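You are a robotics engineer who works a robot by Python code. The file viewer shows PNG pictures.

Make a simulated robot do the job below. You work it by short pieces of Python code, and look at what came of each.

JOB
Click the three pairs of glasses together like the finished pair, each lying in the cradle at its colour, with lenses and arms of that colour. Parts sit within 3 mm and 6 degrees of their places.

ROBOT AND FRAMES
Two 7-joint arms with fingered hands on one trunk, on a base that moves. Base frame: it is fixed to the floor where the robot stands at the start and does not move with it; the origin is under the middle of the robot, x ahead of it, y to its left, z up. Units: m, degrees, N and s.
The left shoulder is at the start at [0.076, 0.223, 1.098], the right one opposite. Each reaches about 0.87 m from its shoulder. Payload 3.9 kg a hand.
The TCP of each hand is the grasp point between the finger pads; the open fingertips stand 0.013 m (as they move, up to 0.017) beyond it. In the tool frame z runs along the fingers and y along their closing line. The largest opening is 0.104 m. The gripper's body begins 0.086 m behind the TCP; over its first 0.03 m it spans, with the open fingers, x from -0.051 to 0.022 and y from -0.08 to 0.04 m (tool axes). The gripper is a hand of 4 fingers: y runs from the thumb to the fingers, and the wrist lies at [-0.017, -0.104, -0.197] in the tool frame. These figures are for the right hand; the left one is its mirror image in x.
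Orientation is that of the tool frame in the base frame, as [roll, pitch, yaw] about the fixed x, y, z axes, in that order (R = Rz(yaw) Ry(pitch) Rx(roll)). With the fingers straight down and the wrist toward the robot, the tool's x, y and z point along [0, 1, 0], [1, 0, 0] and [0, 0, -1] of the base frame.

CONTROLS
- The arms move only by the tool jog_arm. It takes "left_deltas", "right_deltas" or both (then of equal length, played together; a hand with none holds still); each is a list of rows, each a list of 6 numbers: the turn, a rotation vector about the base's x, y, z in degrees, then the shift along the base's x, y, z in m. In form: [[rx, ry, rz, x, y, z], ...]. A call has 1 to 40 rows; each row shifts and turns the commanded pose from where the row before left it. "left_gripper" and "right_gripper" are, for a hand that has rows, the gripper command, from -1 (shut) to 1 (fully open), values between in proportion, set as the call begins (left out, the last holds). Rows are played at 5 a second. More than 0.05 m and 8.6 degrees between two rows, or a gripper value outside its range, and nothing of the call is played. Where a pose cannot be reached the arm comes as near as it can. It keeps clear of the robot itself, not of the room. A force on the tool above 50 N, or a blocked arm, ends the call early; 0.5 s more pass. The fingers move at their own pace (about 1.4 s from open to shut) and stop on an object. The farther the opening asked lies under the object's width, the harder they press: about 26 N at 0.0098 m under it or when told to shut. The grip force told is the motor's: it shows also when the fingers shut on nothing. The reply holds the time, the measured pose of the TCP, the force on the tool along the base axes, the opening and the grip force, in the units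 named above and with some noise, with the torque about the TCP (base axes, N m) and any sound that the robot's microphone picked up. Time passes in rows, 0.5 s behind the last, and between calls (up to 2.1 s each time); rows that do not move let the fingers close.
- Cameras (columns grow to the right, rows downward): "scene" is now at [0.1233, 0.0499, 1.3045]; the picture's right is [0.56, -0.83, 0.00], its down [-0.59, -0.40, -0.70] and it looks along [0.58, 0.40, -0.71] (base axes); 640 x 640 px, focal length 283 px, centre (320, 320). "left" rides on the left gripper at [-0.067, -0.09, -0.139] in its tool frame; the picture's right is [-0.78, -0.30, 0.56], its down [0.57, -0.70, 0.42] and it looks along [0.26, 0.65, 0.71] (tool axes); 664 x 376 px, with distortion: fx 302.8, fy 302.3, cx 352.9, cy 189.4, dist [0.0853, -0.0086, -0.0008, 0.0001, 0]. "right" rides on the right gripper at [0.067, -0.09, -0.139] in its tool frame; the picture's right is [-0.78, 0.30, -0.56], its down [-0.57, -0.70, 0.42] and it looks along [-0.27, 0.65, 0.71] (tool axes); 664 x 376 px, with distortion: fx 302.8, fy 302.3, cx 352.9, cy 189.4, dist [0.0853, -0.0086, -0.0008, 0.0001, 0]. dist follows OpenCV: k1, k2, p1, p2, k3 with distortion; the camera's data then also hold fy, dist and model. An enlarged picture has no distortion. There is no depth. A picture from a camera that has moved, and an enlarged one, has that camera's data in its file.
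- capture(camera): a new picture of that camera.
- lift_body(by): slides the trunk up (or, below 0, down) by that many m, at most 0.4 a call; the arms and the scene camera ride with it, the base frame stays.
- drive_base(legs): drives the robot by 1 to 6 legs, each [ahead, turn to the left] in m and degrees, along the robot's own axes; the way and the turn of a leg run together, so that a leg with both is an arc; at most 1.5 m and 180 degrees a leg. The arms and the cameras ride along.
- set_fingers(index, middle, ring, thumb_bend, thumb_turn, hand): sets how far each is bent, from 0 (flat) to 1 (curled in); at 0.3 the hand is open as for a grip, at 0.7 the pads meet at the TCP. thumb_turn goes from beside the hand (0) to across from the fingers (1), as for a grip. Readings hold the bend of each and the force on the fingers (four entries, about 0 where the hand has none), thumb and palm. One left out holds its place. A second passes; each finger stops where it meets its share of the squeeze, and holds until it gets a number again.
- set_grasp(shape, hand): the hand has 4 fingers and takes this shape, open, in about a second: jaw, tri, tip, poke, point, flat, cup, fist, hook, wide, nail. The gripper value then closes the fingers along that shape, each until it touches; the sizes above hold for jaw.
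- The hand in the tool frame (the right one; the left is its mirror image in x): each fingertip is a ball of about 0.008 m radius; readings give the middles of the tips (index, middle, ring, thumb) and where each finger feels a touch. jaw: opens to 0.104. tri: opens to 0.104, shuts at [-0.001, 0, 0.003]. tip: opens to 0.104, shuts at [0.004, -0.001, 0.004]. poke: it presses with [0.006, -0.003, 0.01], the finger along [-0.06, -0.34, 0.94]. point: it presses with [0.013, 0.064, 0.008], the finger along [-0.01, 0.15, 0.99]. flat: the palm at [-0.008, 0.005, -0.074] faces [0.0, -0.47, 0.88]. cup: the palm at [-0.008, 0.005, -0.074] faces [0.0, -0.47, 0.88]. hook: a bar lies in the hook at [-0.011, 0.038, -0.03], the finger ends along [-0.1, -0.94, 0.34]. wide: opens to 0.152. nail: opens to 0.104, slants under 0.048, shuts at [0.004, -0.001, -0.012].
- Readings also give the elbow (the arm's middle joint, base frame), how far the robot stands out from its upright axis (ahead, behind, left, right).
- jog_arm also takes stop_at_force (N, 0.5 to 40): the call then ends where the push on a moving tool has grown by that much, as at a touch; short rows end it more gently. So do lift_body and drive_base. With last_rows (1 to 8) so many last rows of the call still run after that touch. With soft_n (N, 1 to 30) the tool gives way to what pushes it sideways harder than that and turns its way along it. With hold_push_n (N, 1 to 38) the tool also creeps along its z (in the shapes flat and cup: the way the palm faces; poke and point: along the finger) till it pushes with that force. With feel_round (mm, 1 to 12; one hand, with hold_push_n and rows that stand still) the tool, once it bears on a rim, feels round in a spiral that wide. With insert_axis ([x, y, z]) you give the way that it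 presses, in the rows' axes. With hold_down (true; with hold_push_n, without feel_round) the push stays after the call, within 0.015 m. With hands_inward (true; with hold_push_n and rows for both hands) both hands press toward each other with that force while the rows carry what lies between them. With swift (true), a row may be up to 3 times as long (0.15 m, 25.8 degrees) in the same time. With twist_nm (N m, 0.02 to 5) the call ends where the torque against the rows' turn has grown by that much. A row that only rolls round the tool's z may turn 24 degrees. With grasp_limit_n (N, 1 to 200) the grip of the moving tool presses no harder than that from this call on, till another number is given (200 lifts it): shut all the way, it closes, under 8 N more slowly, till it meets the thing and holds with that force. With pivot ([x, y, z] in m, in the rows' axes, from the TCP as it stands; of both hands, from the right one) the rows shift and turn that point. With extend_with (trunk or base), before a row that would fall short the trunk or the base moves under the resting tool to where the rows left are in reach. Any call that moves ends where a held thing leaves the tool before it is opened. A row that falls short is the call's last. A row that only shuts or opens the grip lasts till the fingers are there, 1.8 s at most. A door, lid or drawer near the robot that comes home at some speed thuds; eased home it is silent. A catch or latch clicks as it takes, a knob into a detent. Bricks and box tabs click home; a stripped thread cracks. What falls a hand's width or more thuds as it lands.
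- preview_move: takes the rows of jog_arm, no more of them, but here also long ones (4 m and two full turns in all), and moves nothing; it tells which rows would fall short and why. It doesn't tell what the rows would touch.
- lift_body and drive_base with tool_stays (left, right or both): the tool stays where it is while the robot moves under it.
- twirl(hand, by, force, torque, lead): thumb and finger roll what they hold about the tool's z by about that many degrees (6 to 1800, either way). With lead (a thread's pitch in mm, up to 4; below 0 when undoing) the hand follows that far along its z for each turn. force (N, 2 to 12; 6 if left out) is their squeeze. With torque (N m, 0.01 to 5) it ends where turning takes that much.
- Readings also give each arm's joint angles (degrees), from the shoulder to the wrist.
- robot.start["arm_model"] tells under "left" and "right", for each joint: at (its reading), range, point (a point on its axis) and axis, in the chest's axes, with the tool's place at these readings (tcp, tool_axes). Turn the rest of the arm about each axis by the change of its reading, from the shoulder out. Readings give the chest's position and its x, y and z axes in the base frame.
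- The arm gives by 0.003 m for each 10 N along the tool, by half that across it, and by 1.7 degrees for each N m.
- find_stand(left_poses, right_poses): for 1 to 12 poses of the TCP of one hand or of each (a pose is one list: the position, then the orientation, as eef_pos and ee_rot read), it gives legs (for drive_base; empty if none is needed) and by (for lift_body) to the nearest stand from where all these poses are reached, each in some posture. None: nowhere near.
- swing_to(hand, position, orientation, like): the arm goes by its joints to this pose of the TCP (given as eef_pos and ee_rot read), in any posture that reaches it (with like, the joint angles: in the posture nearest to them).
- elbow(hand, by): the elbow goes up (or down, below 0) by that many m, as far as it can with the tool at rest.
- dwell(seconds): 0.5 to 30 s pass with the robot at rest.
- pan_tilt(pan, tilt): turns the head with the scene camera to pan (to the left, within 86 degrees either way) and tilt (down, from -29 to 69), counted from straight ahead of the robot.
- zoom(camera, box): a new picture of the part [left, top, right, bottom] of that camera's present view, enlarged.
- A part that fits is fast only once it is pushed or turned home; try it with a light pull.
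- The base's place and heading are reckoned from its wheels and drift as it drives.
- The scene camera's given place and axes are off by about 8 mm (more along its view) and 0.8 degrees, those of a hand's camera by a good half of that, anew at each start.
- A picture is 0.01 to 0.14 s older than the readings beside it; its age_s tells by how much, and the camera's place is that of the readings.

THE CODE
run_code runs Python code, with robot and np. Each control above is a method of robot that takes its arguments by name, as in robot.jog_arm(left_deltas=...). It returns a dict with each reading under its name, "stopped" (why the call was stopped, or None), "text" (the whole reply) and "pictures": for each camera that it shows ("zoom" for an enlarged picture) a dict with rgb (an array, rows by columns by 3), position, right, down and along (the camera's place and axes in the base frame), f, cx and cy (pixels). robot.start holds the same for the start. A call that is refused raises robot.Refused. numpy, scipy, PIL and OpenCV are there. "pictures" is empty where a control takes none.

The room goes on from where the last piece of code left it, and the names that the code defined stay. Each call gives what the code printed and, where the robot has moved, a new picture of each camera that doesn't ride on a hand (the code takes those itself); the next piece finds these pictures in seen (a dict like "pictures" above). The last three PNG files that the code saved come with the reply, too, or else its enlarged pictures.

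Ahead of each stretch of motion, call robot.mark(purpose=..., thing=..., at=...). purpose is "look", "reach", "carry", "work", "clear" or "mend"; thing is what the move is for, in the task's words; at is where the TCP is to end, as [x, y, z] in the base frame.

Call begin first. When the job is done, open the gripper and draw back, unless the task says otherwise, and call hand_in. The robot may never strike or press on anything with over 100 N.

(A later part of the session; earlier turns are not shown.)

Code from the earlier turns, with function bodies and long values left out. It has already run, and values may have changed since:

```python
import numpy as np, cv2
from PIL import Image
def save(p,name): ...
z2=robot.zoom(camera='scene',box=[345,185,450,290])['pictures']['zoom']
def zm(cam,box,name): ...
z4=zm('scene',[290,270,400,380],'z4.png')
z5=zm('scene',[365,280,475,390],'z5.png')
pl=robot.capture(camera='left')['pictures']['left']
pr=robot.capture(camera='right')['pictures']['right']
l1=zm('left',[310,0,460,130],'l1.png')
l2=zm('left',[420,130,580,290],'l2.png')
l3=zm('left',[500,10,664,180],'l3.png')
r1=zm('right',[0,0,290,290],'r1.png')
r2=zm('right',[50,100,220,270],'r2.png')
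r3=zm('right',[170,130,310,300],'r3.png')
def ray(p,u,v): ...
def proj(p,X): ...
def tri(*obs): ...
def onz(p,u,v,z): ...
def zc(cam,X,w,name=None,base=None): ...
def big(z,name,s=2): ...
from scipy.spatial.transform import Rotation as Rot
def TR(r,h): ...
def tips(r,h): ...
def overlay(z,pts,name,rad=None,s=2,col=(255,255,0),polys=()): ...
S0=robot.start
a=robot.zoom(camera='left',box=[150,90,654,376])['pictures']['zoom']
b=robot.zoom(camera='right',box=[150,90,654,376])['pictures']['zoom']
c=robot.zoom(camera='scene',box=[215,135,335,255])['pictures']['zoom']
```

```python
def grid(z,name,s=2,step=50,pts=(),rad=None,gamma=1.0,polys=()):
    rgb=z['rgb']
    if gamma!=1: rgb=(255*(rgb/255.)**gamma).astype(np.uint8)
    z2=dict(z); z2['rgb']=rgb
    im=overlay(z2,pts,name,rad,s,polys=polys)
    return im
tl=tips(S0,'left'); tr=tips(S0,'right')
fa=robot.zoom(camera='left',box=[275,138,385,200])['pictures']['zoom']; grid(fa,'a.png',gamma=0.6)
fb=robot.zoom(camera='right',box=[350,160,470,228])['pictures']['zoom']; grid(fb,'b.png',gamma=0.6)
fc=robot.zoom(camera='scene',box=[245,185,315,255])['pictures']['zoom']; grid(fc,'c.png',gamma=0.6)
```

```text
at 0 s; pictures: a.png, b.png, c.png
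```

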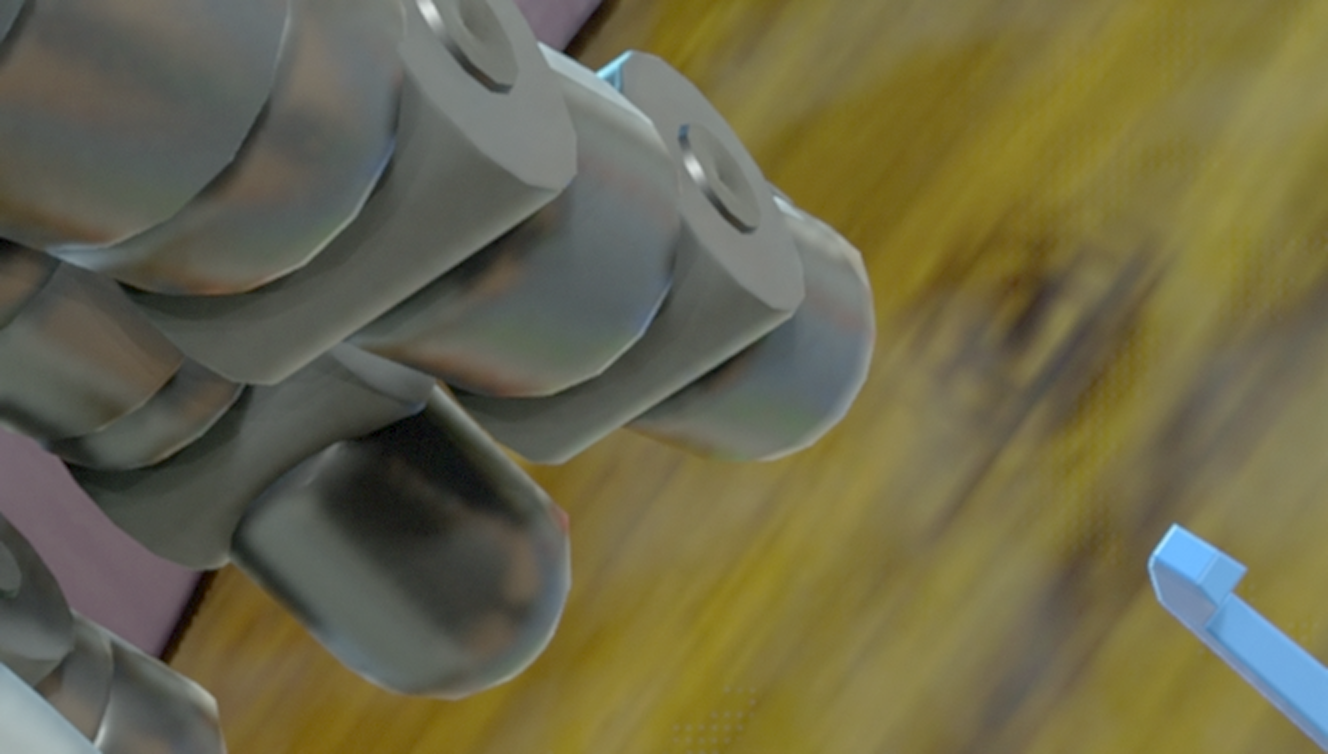

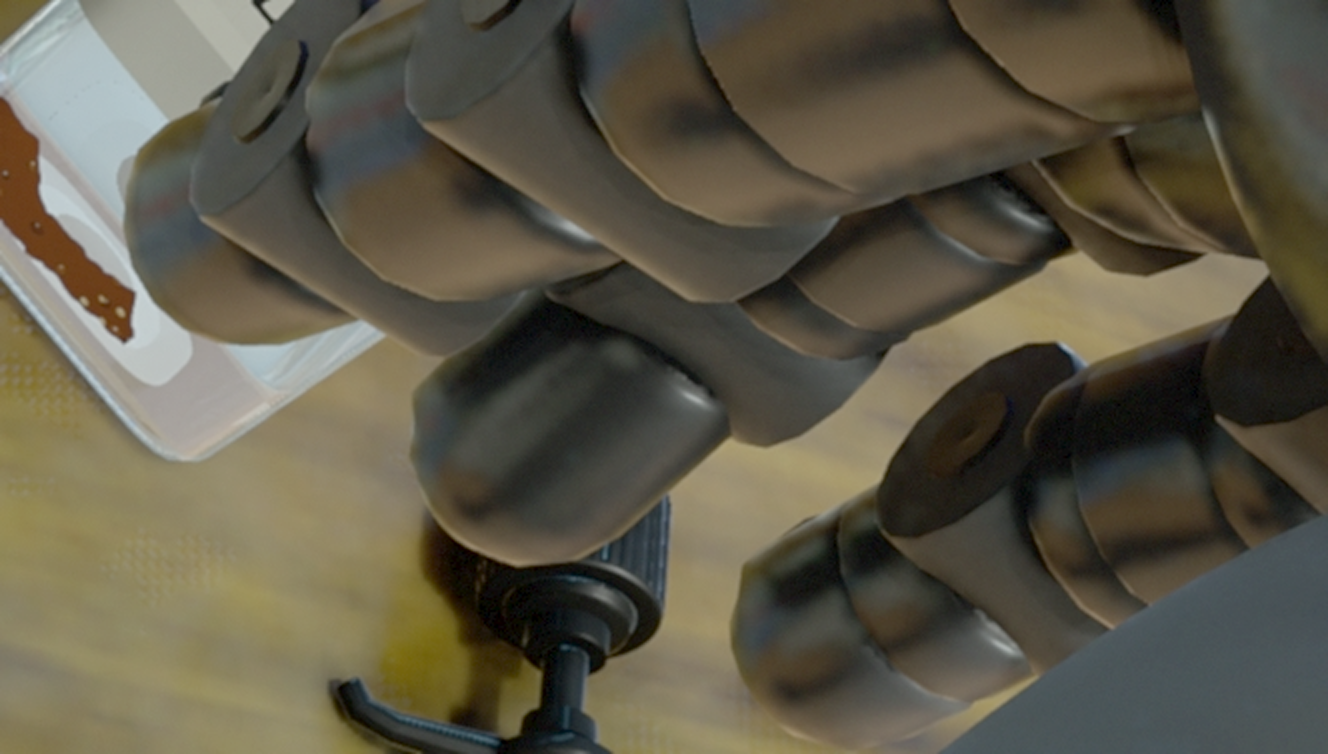

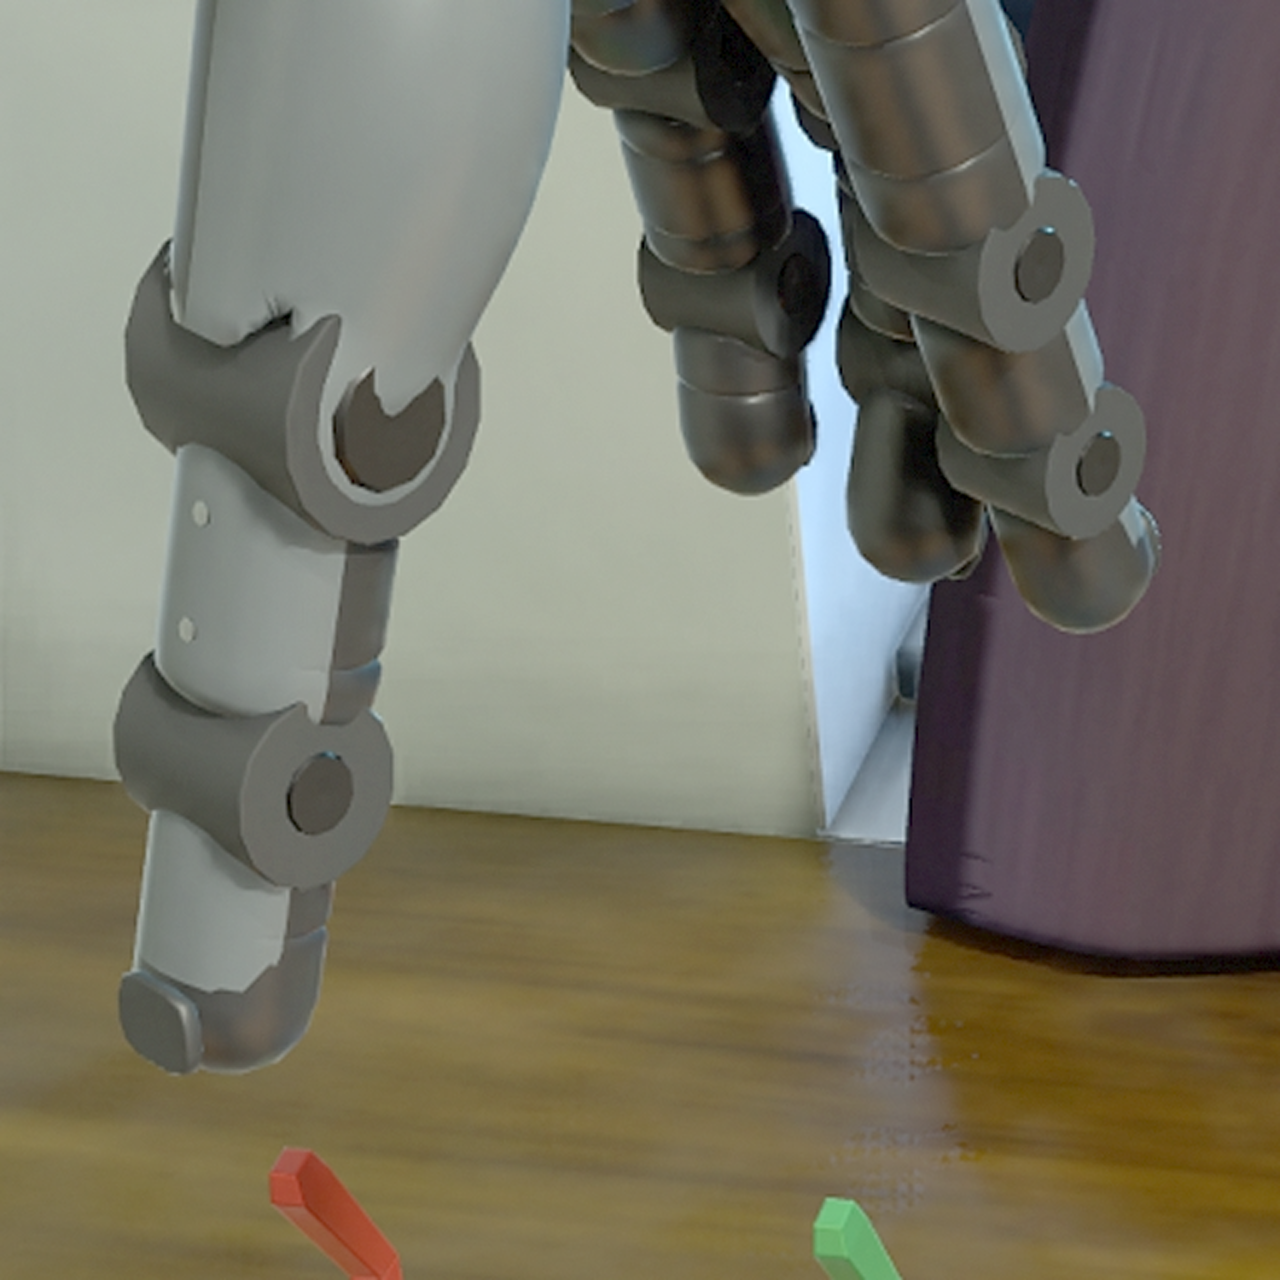

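```python
from scipy.optimize import least_squares
CAL={'scene':np.zeros(6),'left':np.zeros(6),'right':np.zeros(6)}
def camof(p):
    if 'cam' in p: return p['cam']
    if p['rgb'].shape[0]==640: return 'scene'
    return 'left' if p['position'][1]>0.2 else 'right'
def cor(p,cal=None):
    c=(cal or CAL)[camof(p)]
    Rc=np.stack([p['right'],p['down'],p['along']],1)
    U,_,Vt=np.linalg.svd(Rc); Rc=U@Vt
    q=dict(p); q['cam']=camof(p); q['position']=p['position']+Rc@c[:3]
    R2=Rc@Rot.from_rotvec(c[3:]).as_matrix()
    q['right'],q['down'],q['along']=R2.T
    return q
h2=lambda u,v:((u+0.5)/2-0.5,(v+0.5)/2-0.5)
known=[(fa,*h2(735,321),tl[0]),(fa,*h2(439,566),tl[1]),
 (fb,*h2(252,217),tr[0]),(fb,*h2(535,445),tr[1]),(fb,*h2(854,626),tr[2]),
 (fc,*h2(1078,560),tl[0]),(fc,*h2(914,514),tl[1]),(fc,*h2(746,428),tl[2]),(fc,*h2(232,990),tl[3])]
tracks={'trayFR':[(z5,498,105),(l3,298,36),(r2,558,51)],
'trayNR':[(z5,608,614),(r3,366,346)],
'plateFR':[(z5,375,376),(l3,584,153),(r2,412,248)],
'btnB':[(z5,169,436),(l3,626,305),(r2,219,304)],
'cap3':[(z5,294,127),(l3,275,146),(r2,418,44)],
'cap2':[(z4,361,234),(l2,307,128),(r2,57,24)],
'pinR':[(z5,168,239),(l3,373,248),(r2,278,125)],
'lensB':[(z5,489,474),(r2,471,324)],
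'lensR1':[(z5,468,235),(l3,439,67),(r2,509,143)],
'lensR2':[(z5,490,354),(l3,583,77),(r2,497,233)],
'tipG':[(z2,445,477),(l3,218,22),(r1,249,67)],
'tipB':[(z2,243,457),(l3,134,141),(r1,146,23)],
'btnG':[(z4,193,438),(l2,523,346)],
'pinB':[(z4,236,254),(l2,303,226)],
'boxNR':[(z2,419,493),(l1,490,165)],
'boxNL':[(z2,232,483),(l1,411,288)],
'boxFL':[(z2,226,282),(l1,206,243)],
'boxFR':[(z2,385,291),(l1,271,147)],
'modeltip1':[(z2,380,64),(l1,158,20)],
'modeltip2':[(z2,410,183),(l1,306,9)],
}
def BA(tracks,known,sig=0.0004):
    names=list(tracks); X0=np.array([tri(*[(cor(p),u,v) for p,u,v in tracks[n]])[0] for n in names])
    cams=['scene','left','right']
    def res(x,detail=False):
        cal={c:x[6*i:6*i+6] for i,c in enumerate(cams)}; X=x[18:].reshape(-1,3); out=[];cache={}
        def C(p):
            if id(p) not in cache: cache[id(p)]=cor(p,cal)
            return cache[id(p)]
        for n,Xi in zip(names,X):
            for p,u,v in tracks[n]:
                q=C(p); e=(proj(q,Xi)[0]-[u,v])/q['f']*((Xi-q['position'])@q['along']); out+=list(e/sig)
                if detail: print(n,q['cam'],np.round(e*1000,2))
        for p,u,v,Xi in known:
            q=C(p); e=(proj(q,Xi)[0]-[u,v])/q['f']*((Xi-q['position'])@q['along']); out+=list(e/0.0006)
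            if detail: print('known',q['cam'],np.round(e*1000,2))
        for c,(st,sr) in zip(cams,[(0.006,0.6),(0.004,0.4),(0.004,0.4)]):
            out+=list(cal[c][:3]/st)+list(cal[c][3:]/np.radians(sr))
        return np.array(out)
    s=least_squares(res,np.r_[np.concatenate([CAL[c] for c in cams]),X0.ravel()],loss='soft_l1',x_scale=0.001)
    res(s.x,True)
    for i,c in enumerate(cams): CAL[c]=s.x[6*i:6*i+6]; print(c,CAL[c][:3]*1000,np.degrees(CAL[c][3:]))
    return dict(zip(names,s.x[18:].reshape(-1,3)))
P=BA(tracks,known)
for k,v in P.items(): print(k,v)
```

```text
trayFR scene [0.01 0.12]
trayFR left [-0.14 -0.22]
trayFR right [-0.13  0.08]
trayNR scene [0.18 0.04]
trayNR right [-0.2  -0.08]
plateFR scene [-0.61 -0.06]
plateFR left [ 0.05 -0.02]
plateFR right [0.38 0.08]
btnB scene [ 0.39 -0.01]
btnB left [-0.    0.17]
btnB right [-0.12 -0.08]
cap3 scene [0.2  0.07]
cap3 left [0.21 0.31]
cap3 right [ 0.02 -0.69]
cap2 scene [0.33 0.07]
cap2 left [0.03 0.22]
cap2 right [-0.04 -0.2 ]
pinR scene [-0.46  0.61]
pinR left [ 0.1 -0.3]
pinR right [ 0.09 -0.46]
lensB scene [-0.04 -0.01]
lensB right [0.04 0.02]
lensR1 scene [-0.21 -0.39]
lensR1 left [-0.02  0.07]
lensR1 right [0.25 0.5 ]
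lensR2 scene [-0.28 -0.12]
lensR2 left [0.02 0.03]
lensR2 right [0.3  0.14]
tipG scene [ 0.3  -0.29]
tipG left [-0.07  0.08]
tipG right [-0.24  0.26]
tipB scene [0.12 0.14]
tipB left [-0.45 -0.42]
tipB right [-0.33  0.29]
btnG scene [-0.03  0.01]
btnG left [ 0.01 -0.04]
pinB scene [-0.46  0.15]
pinB left [ 0.02 -0.58]
boxNR scene [ 0.11 -0.18]
boxNR left [0.09 0.2 ]
boxNL scene [ 0.27 -0.41]
boxNL left [0.14 0.7 ]
boxFL scene [-0.07  0.13]
boxFL left [-0.08 -0.13]
boxFR scene [-0.07  0.16]
boxFR left [-0.09 -0.15]
modeltip1 scene [ 0.03 -0.2 ]
modeltip1 left [0.14 0.14]
modeltip2 scene [-0.04  0.14]
modeltip2 left [-0.09 -0.11]
known left [-0.09  0.08]
known left [0.24 0.08]
known right [0.5  0.01]
known right [ 0.07 -0.76]
known right [-0.6   0.19]
known scene [0.5  0.13]
known scene [0.17 0.68]
known scene [-0.31 -0.26]
known scene [-0.33 -0.23]
scene [-1.9161  3.3822 -1.7101] [-0.4393 -0.4083 -0.0879]
left [4.1836 2.3186 3.7436] [-0.2389  0.2852 -0.2808]
right [-6.6845 -7.1011  8.5617] [ 0.0829 -0.0528 -0.2018]
trayFR [0.8253 0.0894 0.7714]
trayNR [ 0.5627 -0.0292  0.7733]
plateFR [0.6095 0.0796 0.7883]
btnB [0.5294 0.1333 0.7956]
cap3 [0.7417 0.1629 0.7819]
cap2 [0.6148 0.2897 0.7819]
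pinR [0.6283 0.1787 0.7927]
lensB [0.5891 0.0266 0.7863]
lensR1 [0.7126 0.0735 0.7862]
lensR2 [0.6492 0.0448 0.7866]
tipG [0.7266 0.1822 0.9091]
tipB [0.6932 0.2541 0.9094]
btnG [0.4622 0.2797 0.7961]
pinB [0.5605 0.3239 0.794 ]
boxNR [0.8566 0.2207 0.8114]
boxNL [0.8108 0.2991 0.8131]
boxFL [0.992  0.3903 0.8113]
boxFR [1.0394 0.3128 0.808 ]
modeltip1 [0.9806 0.3248 0.9536]
modeltip2 [0.8683 0.2641 0.9523]
at 0 s; pictures: none, as the robot has not moved
```

```python
TH=np.radians(24.3)
EA=np.array([np.cos(TH),np.sin(TH),0]); EB=np.array([-np.sin(TH),np.cos(TH),0]); EZ=np.array([0,0,1.])
O=np.array([0.4622,0.2797,0.])
def W(a,b,z): return O+EA*a/1000+EB*b/1000+EZ*z/1000      # tray mm -> base m
def T(X): X=np.array(X)-O; return np.array([X@EA,X@EB,X@EZ])*1000
for k,v in P.items(): print(k,np.round(T(v),1))
def ortho(pics,ar,br,z,res=0.25):
    A=np.arange(ar[1],ar[0],-res); B=np.arange(br[1],br[0],-res)
    BB,AA=np.meshgrid(B,A); X=O+AA.reshape(-1,1)*EA/1000+BB.reshape(-1,1)*EB/1000+EZ*z/1000
    out=np.zeros(AA.shape+(3,),np.uint8); best=np.full(AA.shape,-1.)
    for p in pics:
        q=cor(p); uv=proj(q,X).reshape(AA.shape+(2,)).astype(np.float32); H,Wd=p['rgb'].shape[:2]
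        m=np.minimum(np.minimum(uv[...,0],Wd-1-uv[...,0]),np.minimum(uv[...,1],H-1-uv[...,1]))
        im=cv2.remap(p['rgb'],uv[...,0],uv[...,1],cv2.INTER_CUBIC); s=(m>best)&(m>0); out[s]=im[s]; best[s]=m[s]
    return out
def ticks(im,ar,br,res,step=10):
    im=im.copy()
    for a in range(int(np.ceil(ar[0]/step))*step,int(ar[1])+1,step):
        y=int(round((ar[1]-a)/res)); cv2.line(im,(0,y),(8,y),(255,255,0),1); cv2.putText(im,str(a),(10,y+4),0,0.35,(255,255,0),1)
    for b in range(int(np.ceil(br[0]/step))*step,int(br[1])+1,step):
        x=int(round((br[1]-b)/res)); cv2.line(im,(x,0),(x,8),(255,255,0),1); cv2.putText(im,str(b),(x-10,20),0,0.35,(255,255,0),1)
    return im
tiles=[]
for u in range(185,400,70):
    for v in (235,300):
        tiles.append(robot.zoom(camera='scene',box=[u,v,u+100,v+100])['pictures']['zoom'])
ar=(-60,260);br=(-350,350)
Image.fromarray(ticks(ortho(tiles,ar,br,789,0.45),ar,br,0.45,20)).save('a.png')
```

```text
trayFR [ 252.6 -322.9  771.4]
trayNR [ -35.5 -322.9  773.3]
plateFR [  51.9 -242.9  788.3]
btnB [   1.  -161.1  795.6]
cap3 [ 206.7 -221.5  781.9]
cap2 [143.2 -53.7 781.9]
pinR [ 109.9 -160.4  792.7]
lensB [  11.5 -282.9  786.3]
lensR1 [ 143.3 -291.   786.2]
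lensR2 [  73.7 -291.   786.6]
tipG [ 200.9 -197.6  909.1]
tipB [ 200.  -118.4  909.4]
btnG [  0.   -0.  796.1]
pinB [107.7  -0.2 794. ]
boxNR [ 335.2 -216.   811.4]
boxNL [ 325.7 -125.8  813.1]
boxFL [ 528.4 -117.2  811.3]
boxFR [ 539.7 -207.4  808. ]
modeltip1 [ 491.1 -172.2  953.6]
modeltip2 [ 363.7 -181.3  952.3]
at 0 s; pictures: a.png
```

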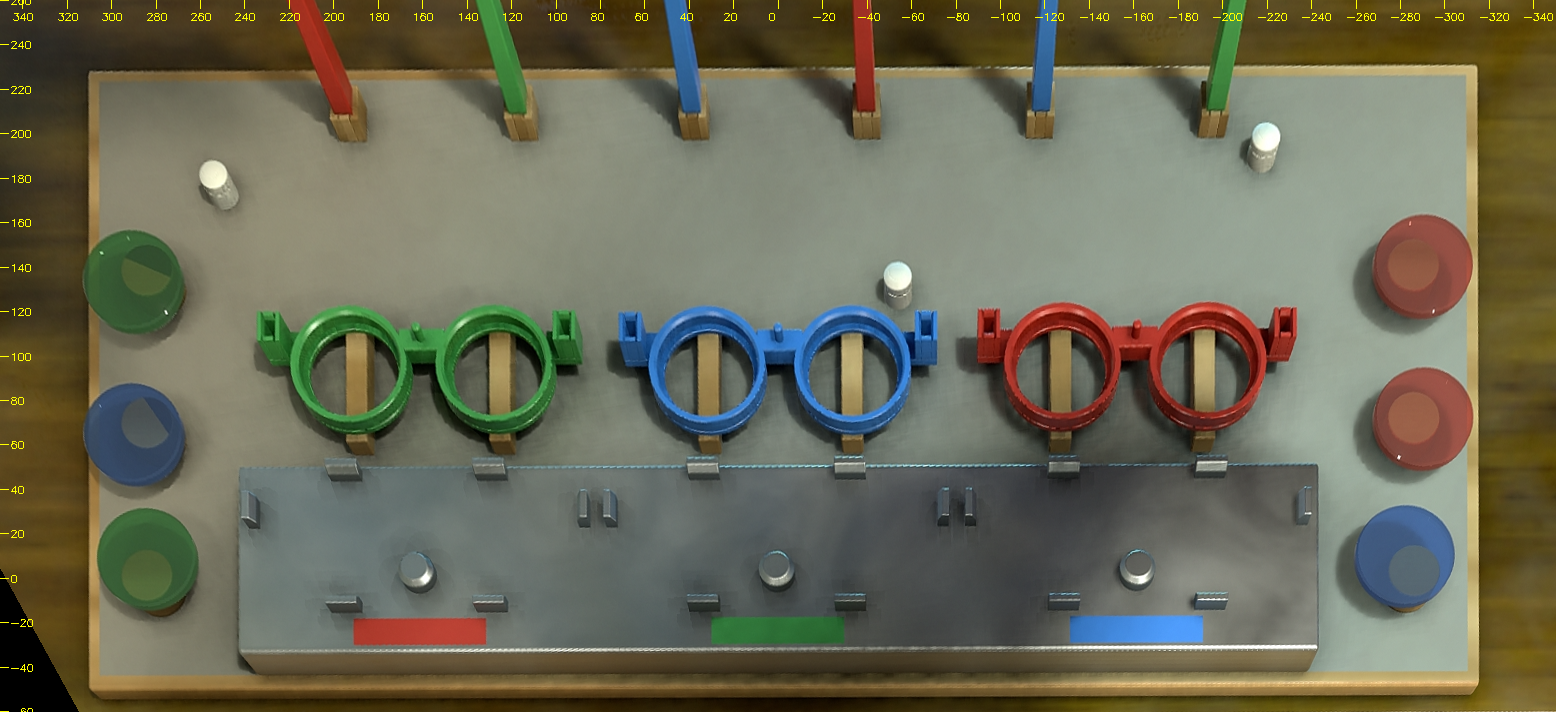

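```python
BASE={'scene':dict(S0['pictures']['scene'],cam='scene'),'left':dict(pl,cam='left'),'right':dict(pr,cam='right')}
def zat(cam,X,w,base=None):
    p=cor(base if base is not None else BASE[cam])
    q=dict(p); 
    u,v=proj(q,X)[0]
    H,Wd=p['rgb'].shape[:2]; h=w*H/Wd
    u=min(max(u,w/2),Wd-w/2); v=min(max(v,h/2),H-h/2)
    z=robot.zoom(camera=cam,box=[u-w/2,v-h/2,u+w/2,v+h/2])['pictures']['zoom']; z['cam']=cam
    return z
sa=zat('scene',W(108,-85,790),40); big(sa,'a.png',2)
sb=zat('left',W(108,-85,790),70); big(sb,'b.png')
sc=zat('right',W(108,-85,790),70); big(sc,'c.png')
print(sa['f'],sb['f'],sc['f'])
```

```text
4523.0 2929.5 2983.5
at 0 s; pictures: a.png, b.png, c.png
```

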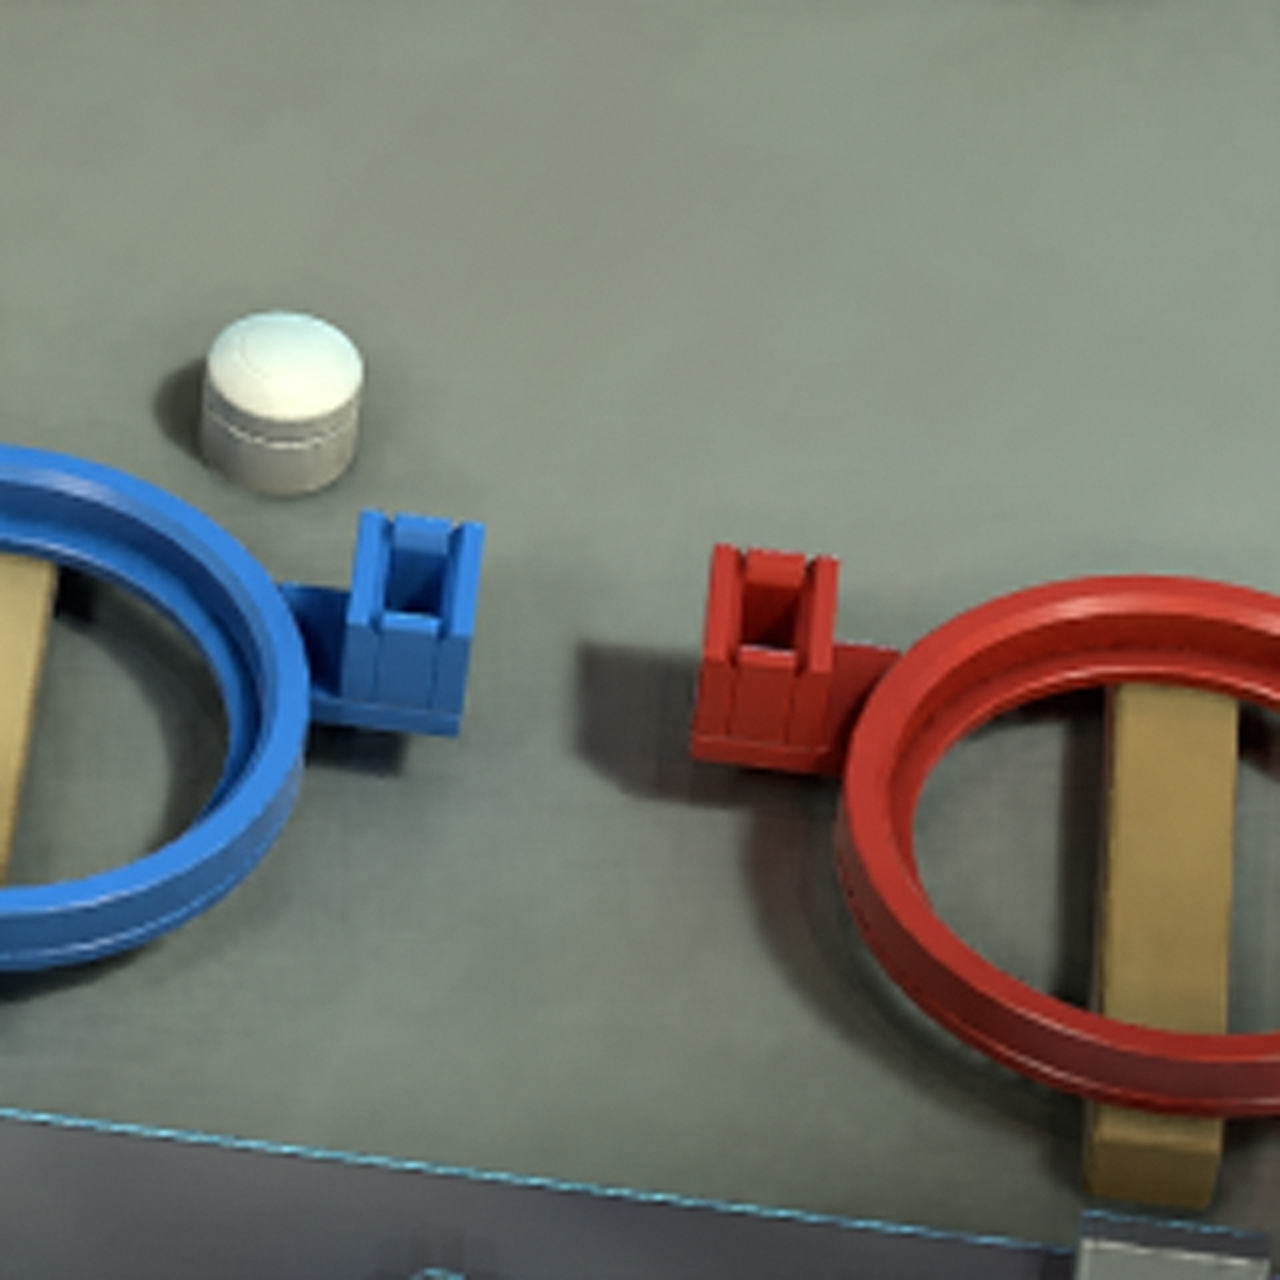

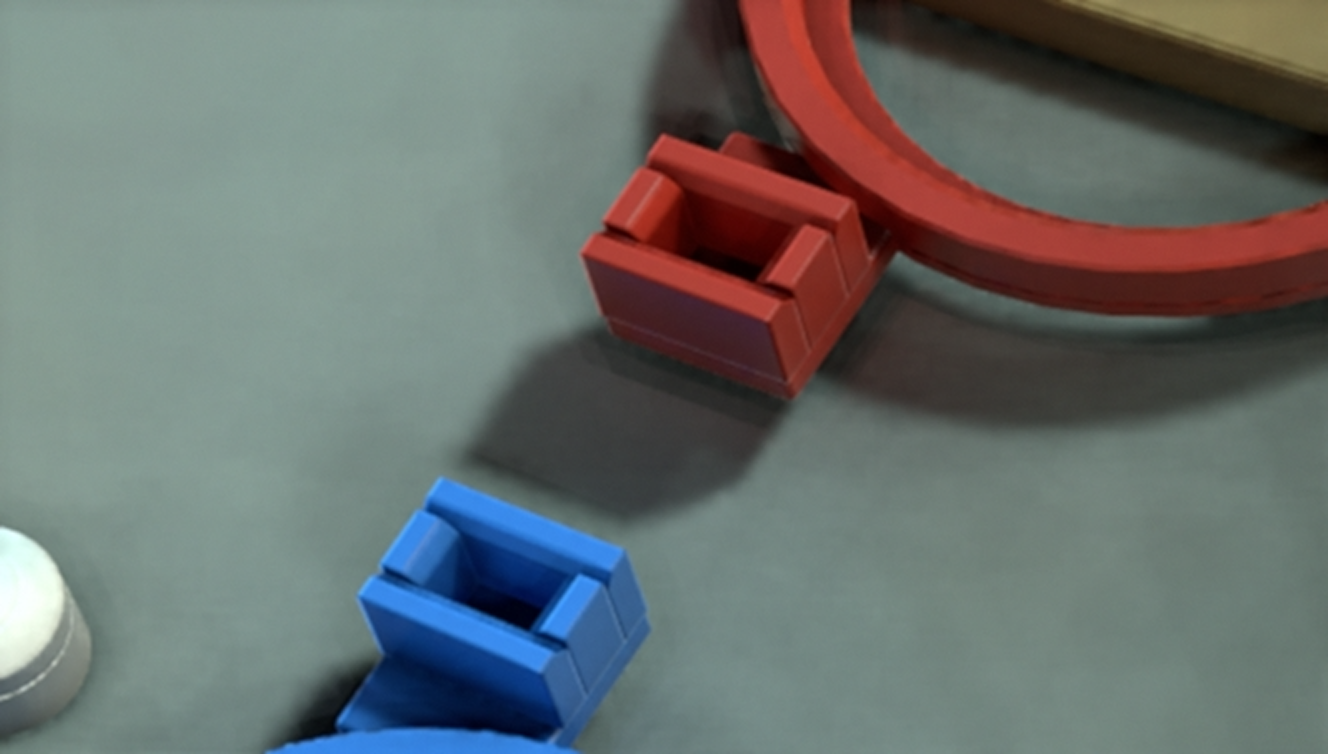

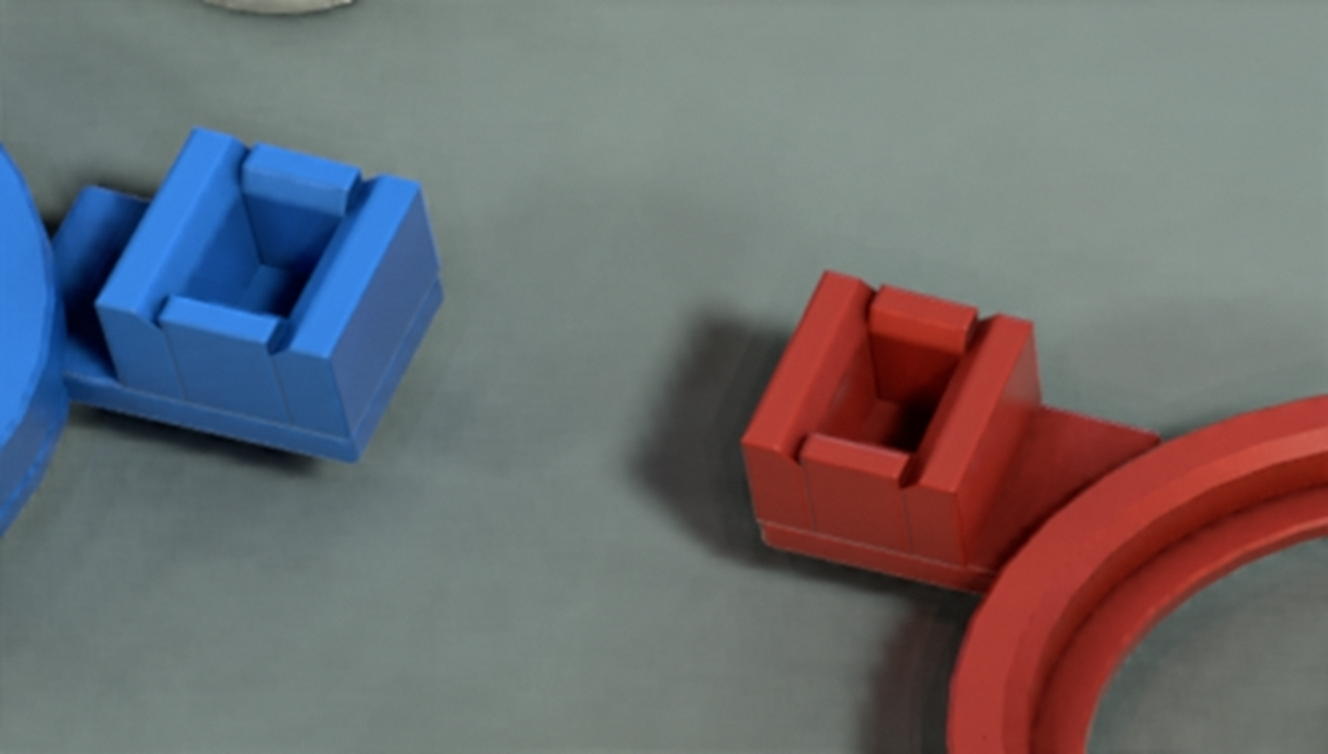

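```python
def t3(ps,*uv): return [(p,*h2(*x)) for p,x in zip(ps,uv) if x is not None]
ps=(sa,sb,sc)
tracks.update({'rFL':t3(ps,(715,544),(583,256),(826,271)),'rFR':t3(ps,(840,559),(661,135),(1032,321)),
'rNL':t3(ps,(703,658),(767,322),(741,443)),'rNR':t3(ps,(833,673),(853,200),(955,493)),'rNLb':t3(ps,(690,757),(791,400),(763,543)),
'bFL':t3(ps,(362,511),(359,596),(196,127)),'bFR':t3(ps,(485,524),(441,477),(420,183)),'bNL':t3(ps,(346,624),(542,674),(96,305)),
'bNR':t3(ps,(473,637),(626,550),(329,360)),'bNRb':t3(ps,(459,737),(650,629),(356,462))})
import io,contextlib
def quiet(f,*a,**k):
    with contextlib.redirect_stdout(io.StringIO()): return f(*a,**k)
P=quiet(BA,tracks,known); print({k:(np.round(v[:3]*1000,1),np.round(np.degrees(v[3:]),2)) for k,v in CAL.items()})
for k in list(P)[-10:]: print(k,np.round(T(P[k]),1),tri(*[(cor(p),u,v) for p,u,v in tracks[k]])[1])
aa=zat('scene',W(215,-155,840),80); big(aa,'a.png',2)
ab=zat('left',W(215,-155,840),170); big(ab,'b.png')
ac=zat('right',W(215,-155,840),210); big(ac,'c.png')
```

```text
{'scene': (array([-2.1,  3.6, -0.6]), array([-0.39, -0.41, -0.09])), 'left': (array([4. , 2.5, 3.8]), array([-0.18,  0.33, -0.24])), 'right': (array([-6.3, -7.3,  8. ]), array([ 0.04, -0.18, -0.1 ]))}
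rFL [116.1 -89.5 794.3] [0.1, 0.1, 0.1]
rFR [116.4 -99.3 794.3] [0.0, 0.1, 0.1]
rNL [103.4 -89.5 794.2] [0.1, 0.1, 0.1]
rNR [103.4 -99.4 794.3] [0.1, 0.1, 0.1]
rNLb [103.5 -89.6 782.8] [0.1, 0.0, 0.1]
bFL [115.1 -61.5 794.2] [0.1, 0.1, 0.1]
bFR [115.2 -71.3 794.3] [0.1, 0.0, 0.1]
bNL [102.3 -61.5 794.1] [0.1, 0.0, 0.1]
bNR [102.4 -71.4 794.2] [0.1, 0.0, 0.2]
bNRb [102.6 -71.3 782.6] [0.2, 0.2, 0.1]
at 0 s; pictures: a.png, b.png, c.png
```

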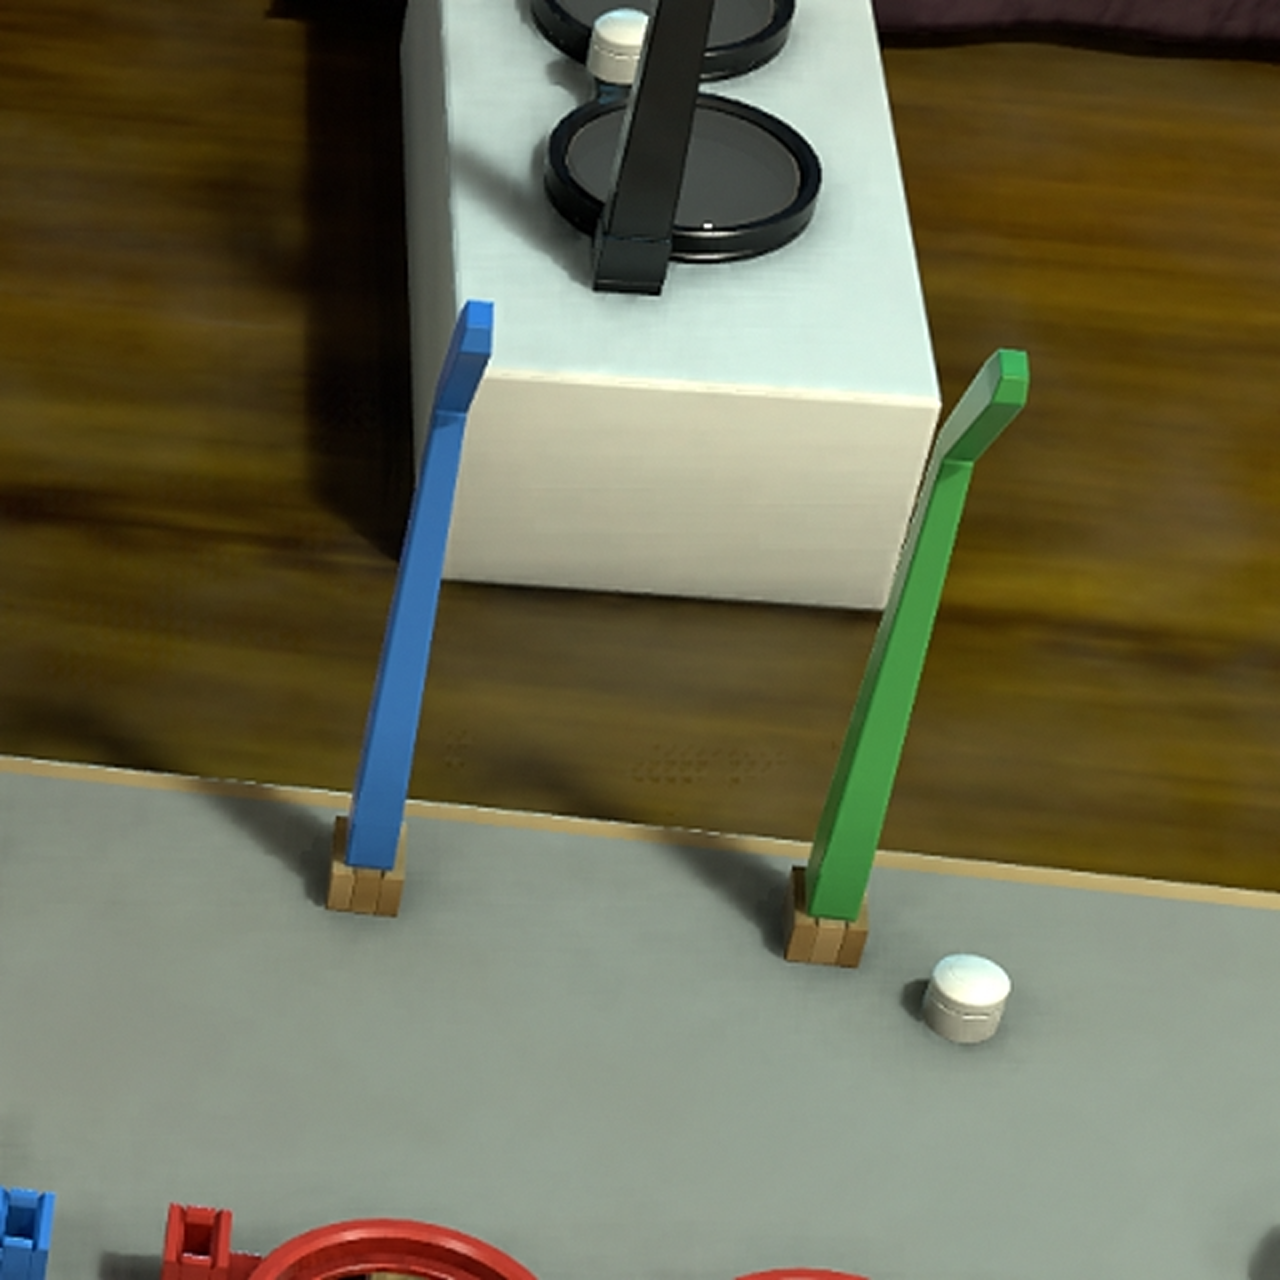

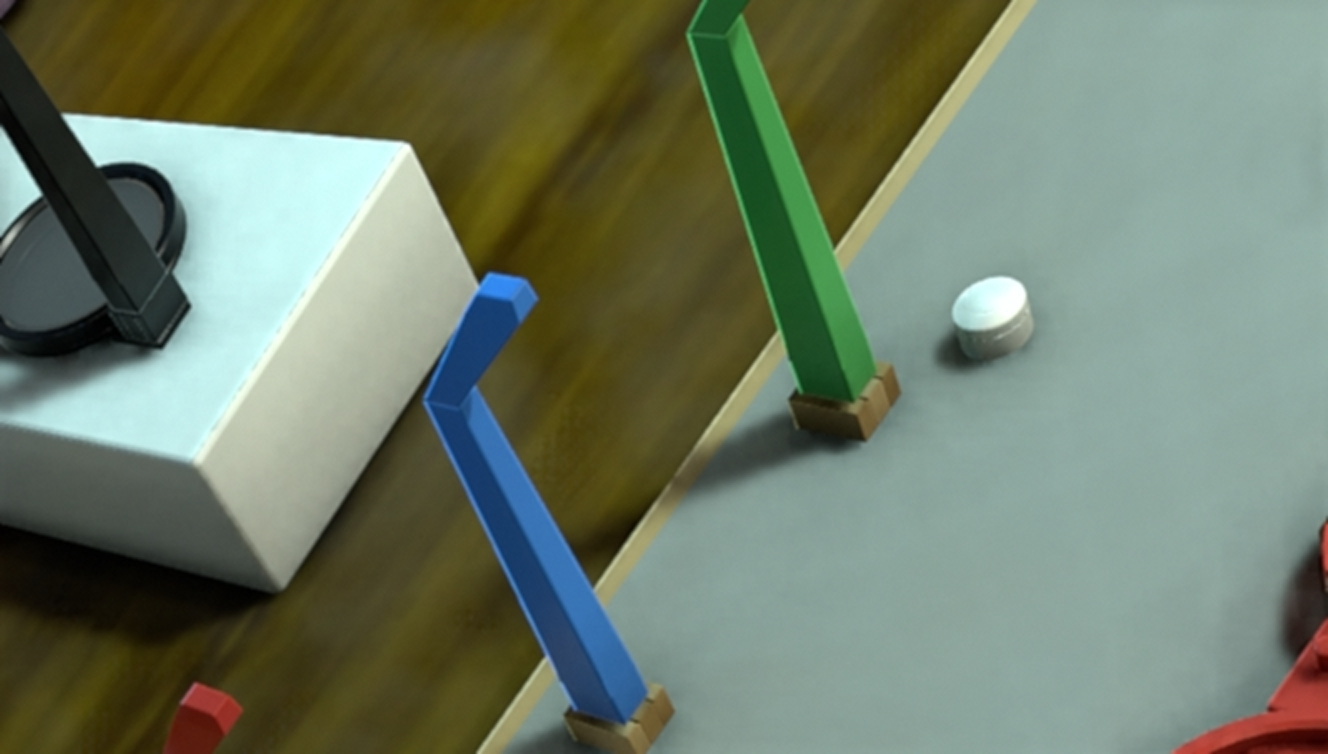

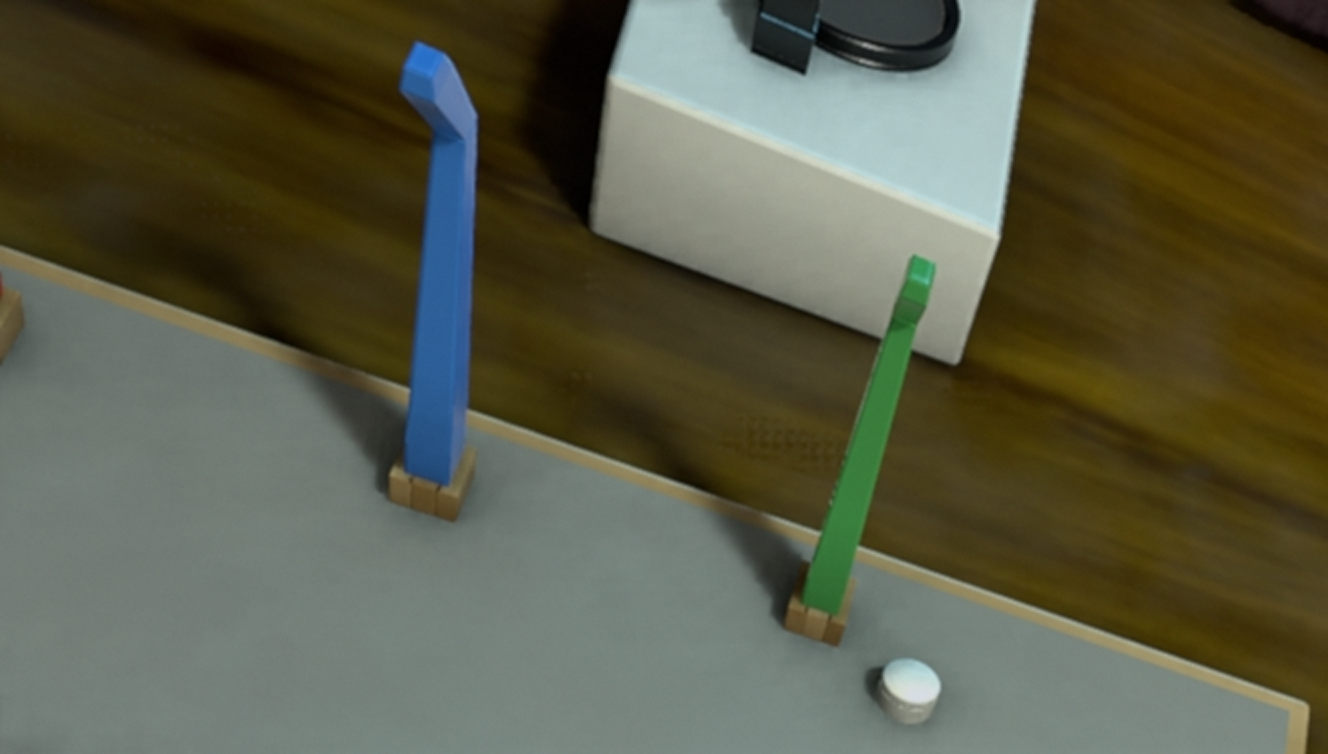

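```python
ba=zat('scene',W(215,-118,790),25); big(ba,'a.png',2)
bb=zat('left',W(215,-118,790),60); big(bb,'b.png')
bc=zat('right',W(215,-118,790),70); big(bc,'c.png')
```

```text
at 0 s; pictures: a.png, b.png, c.png
```

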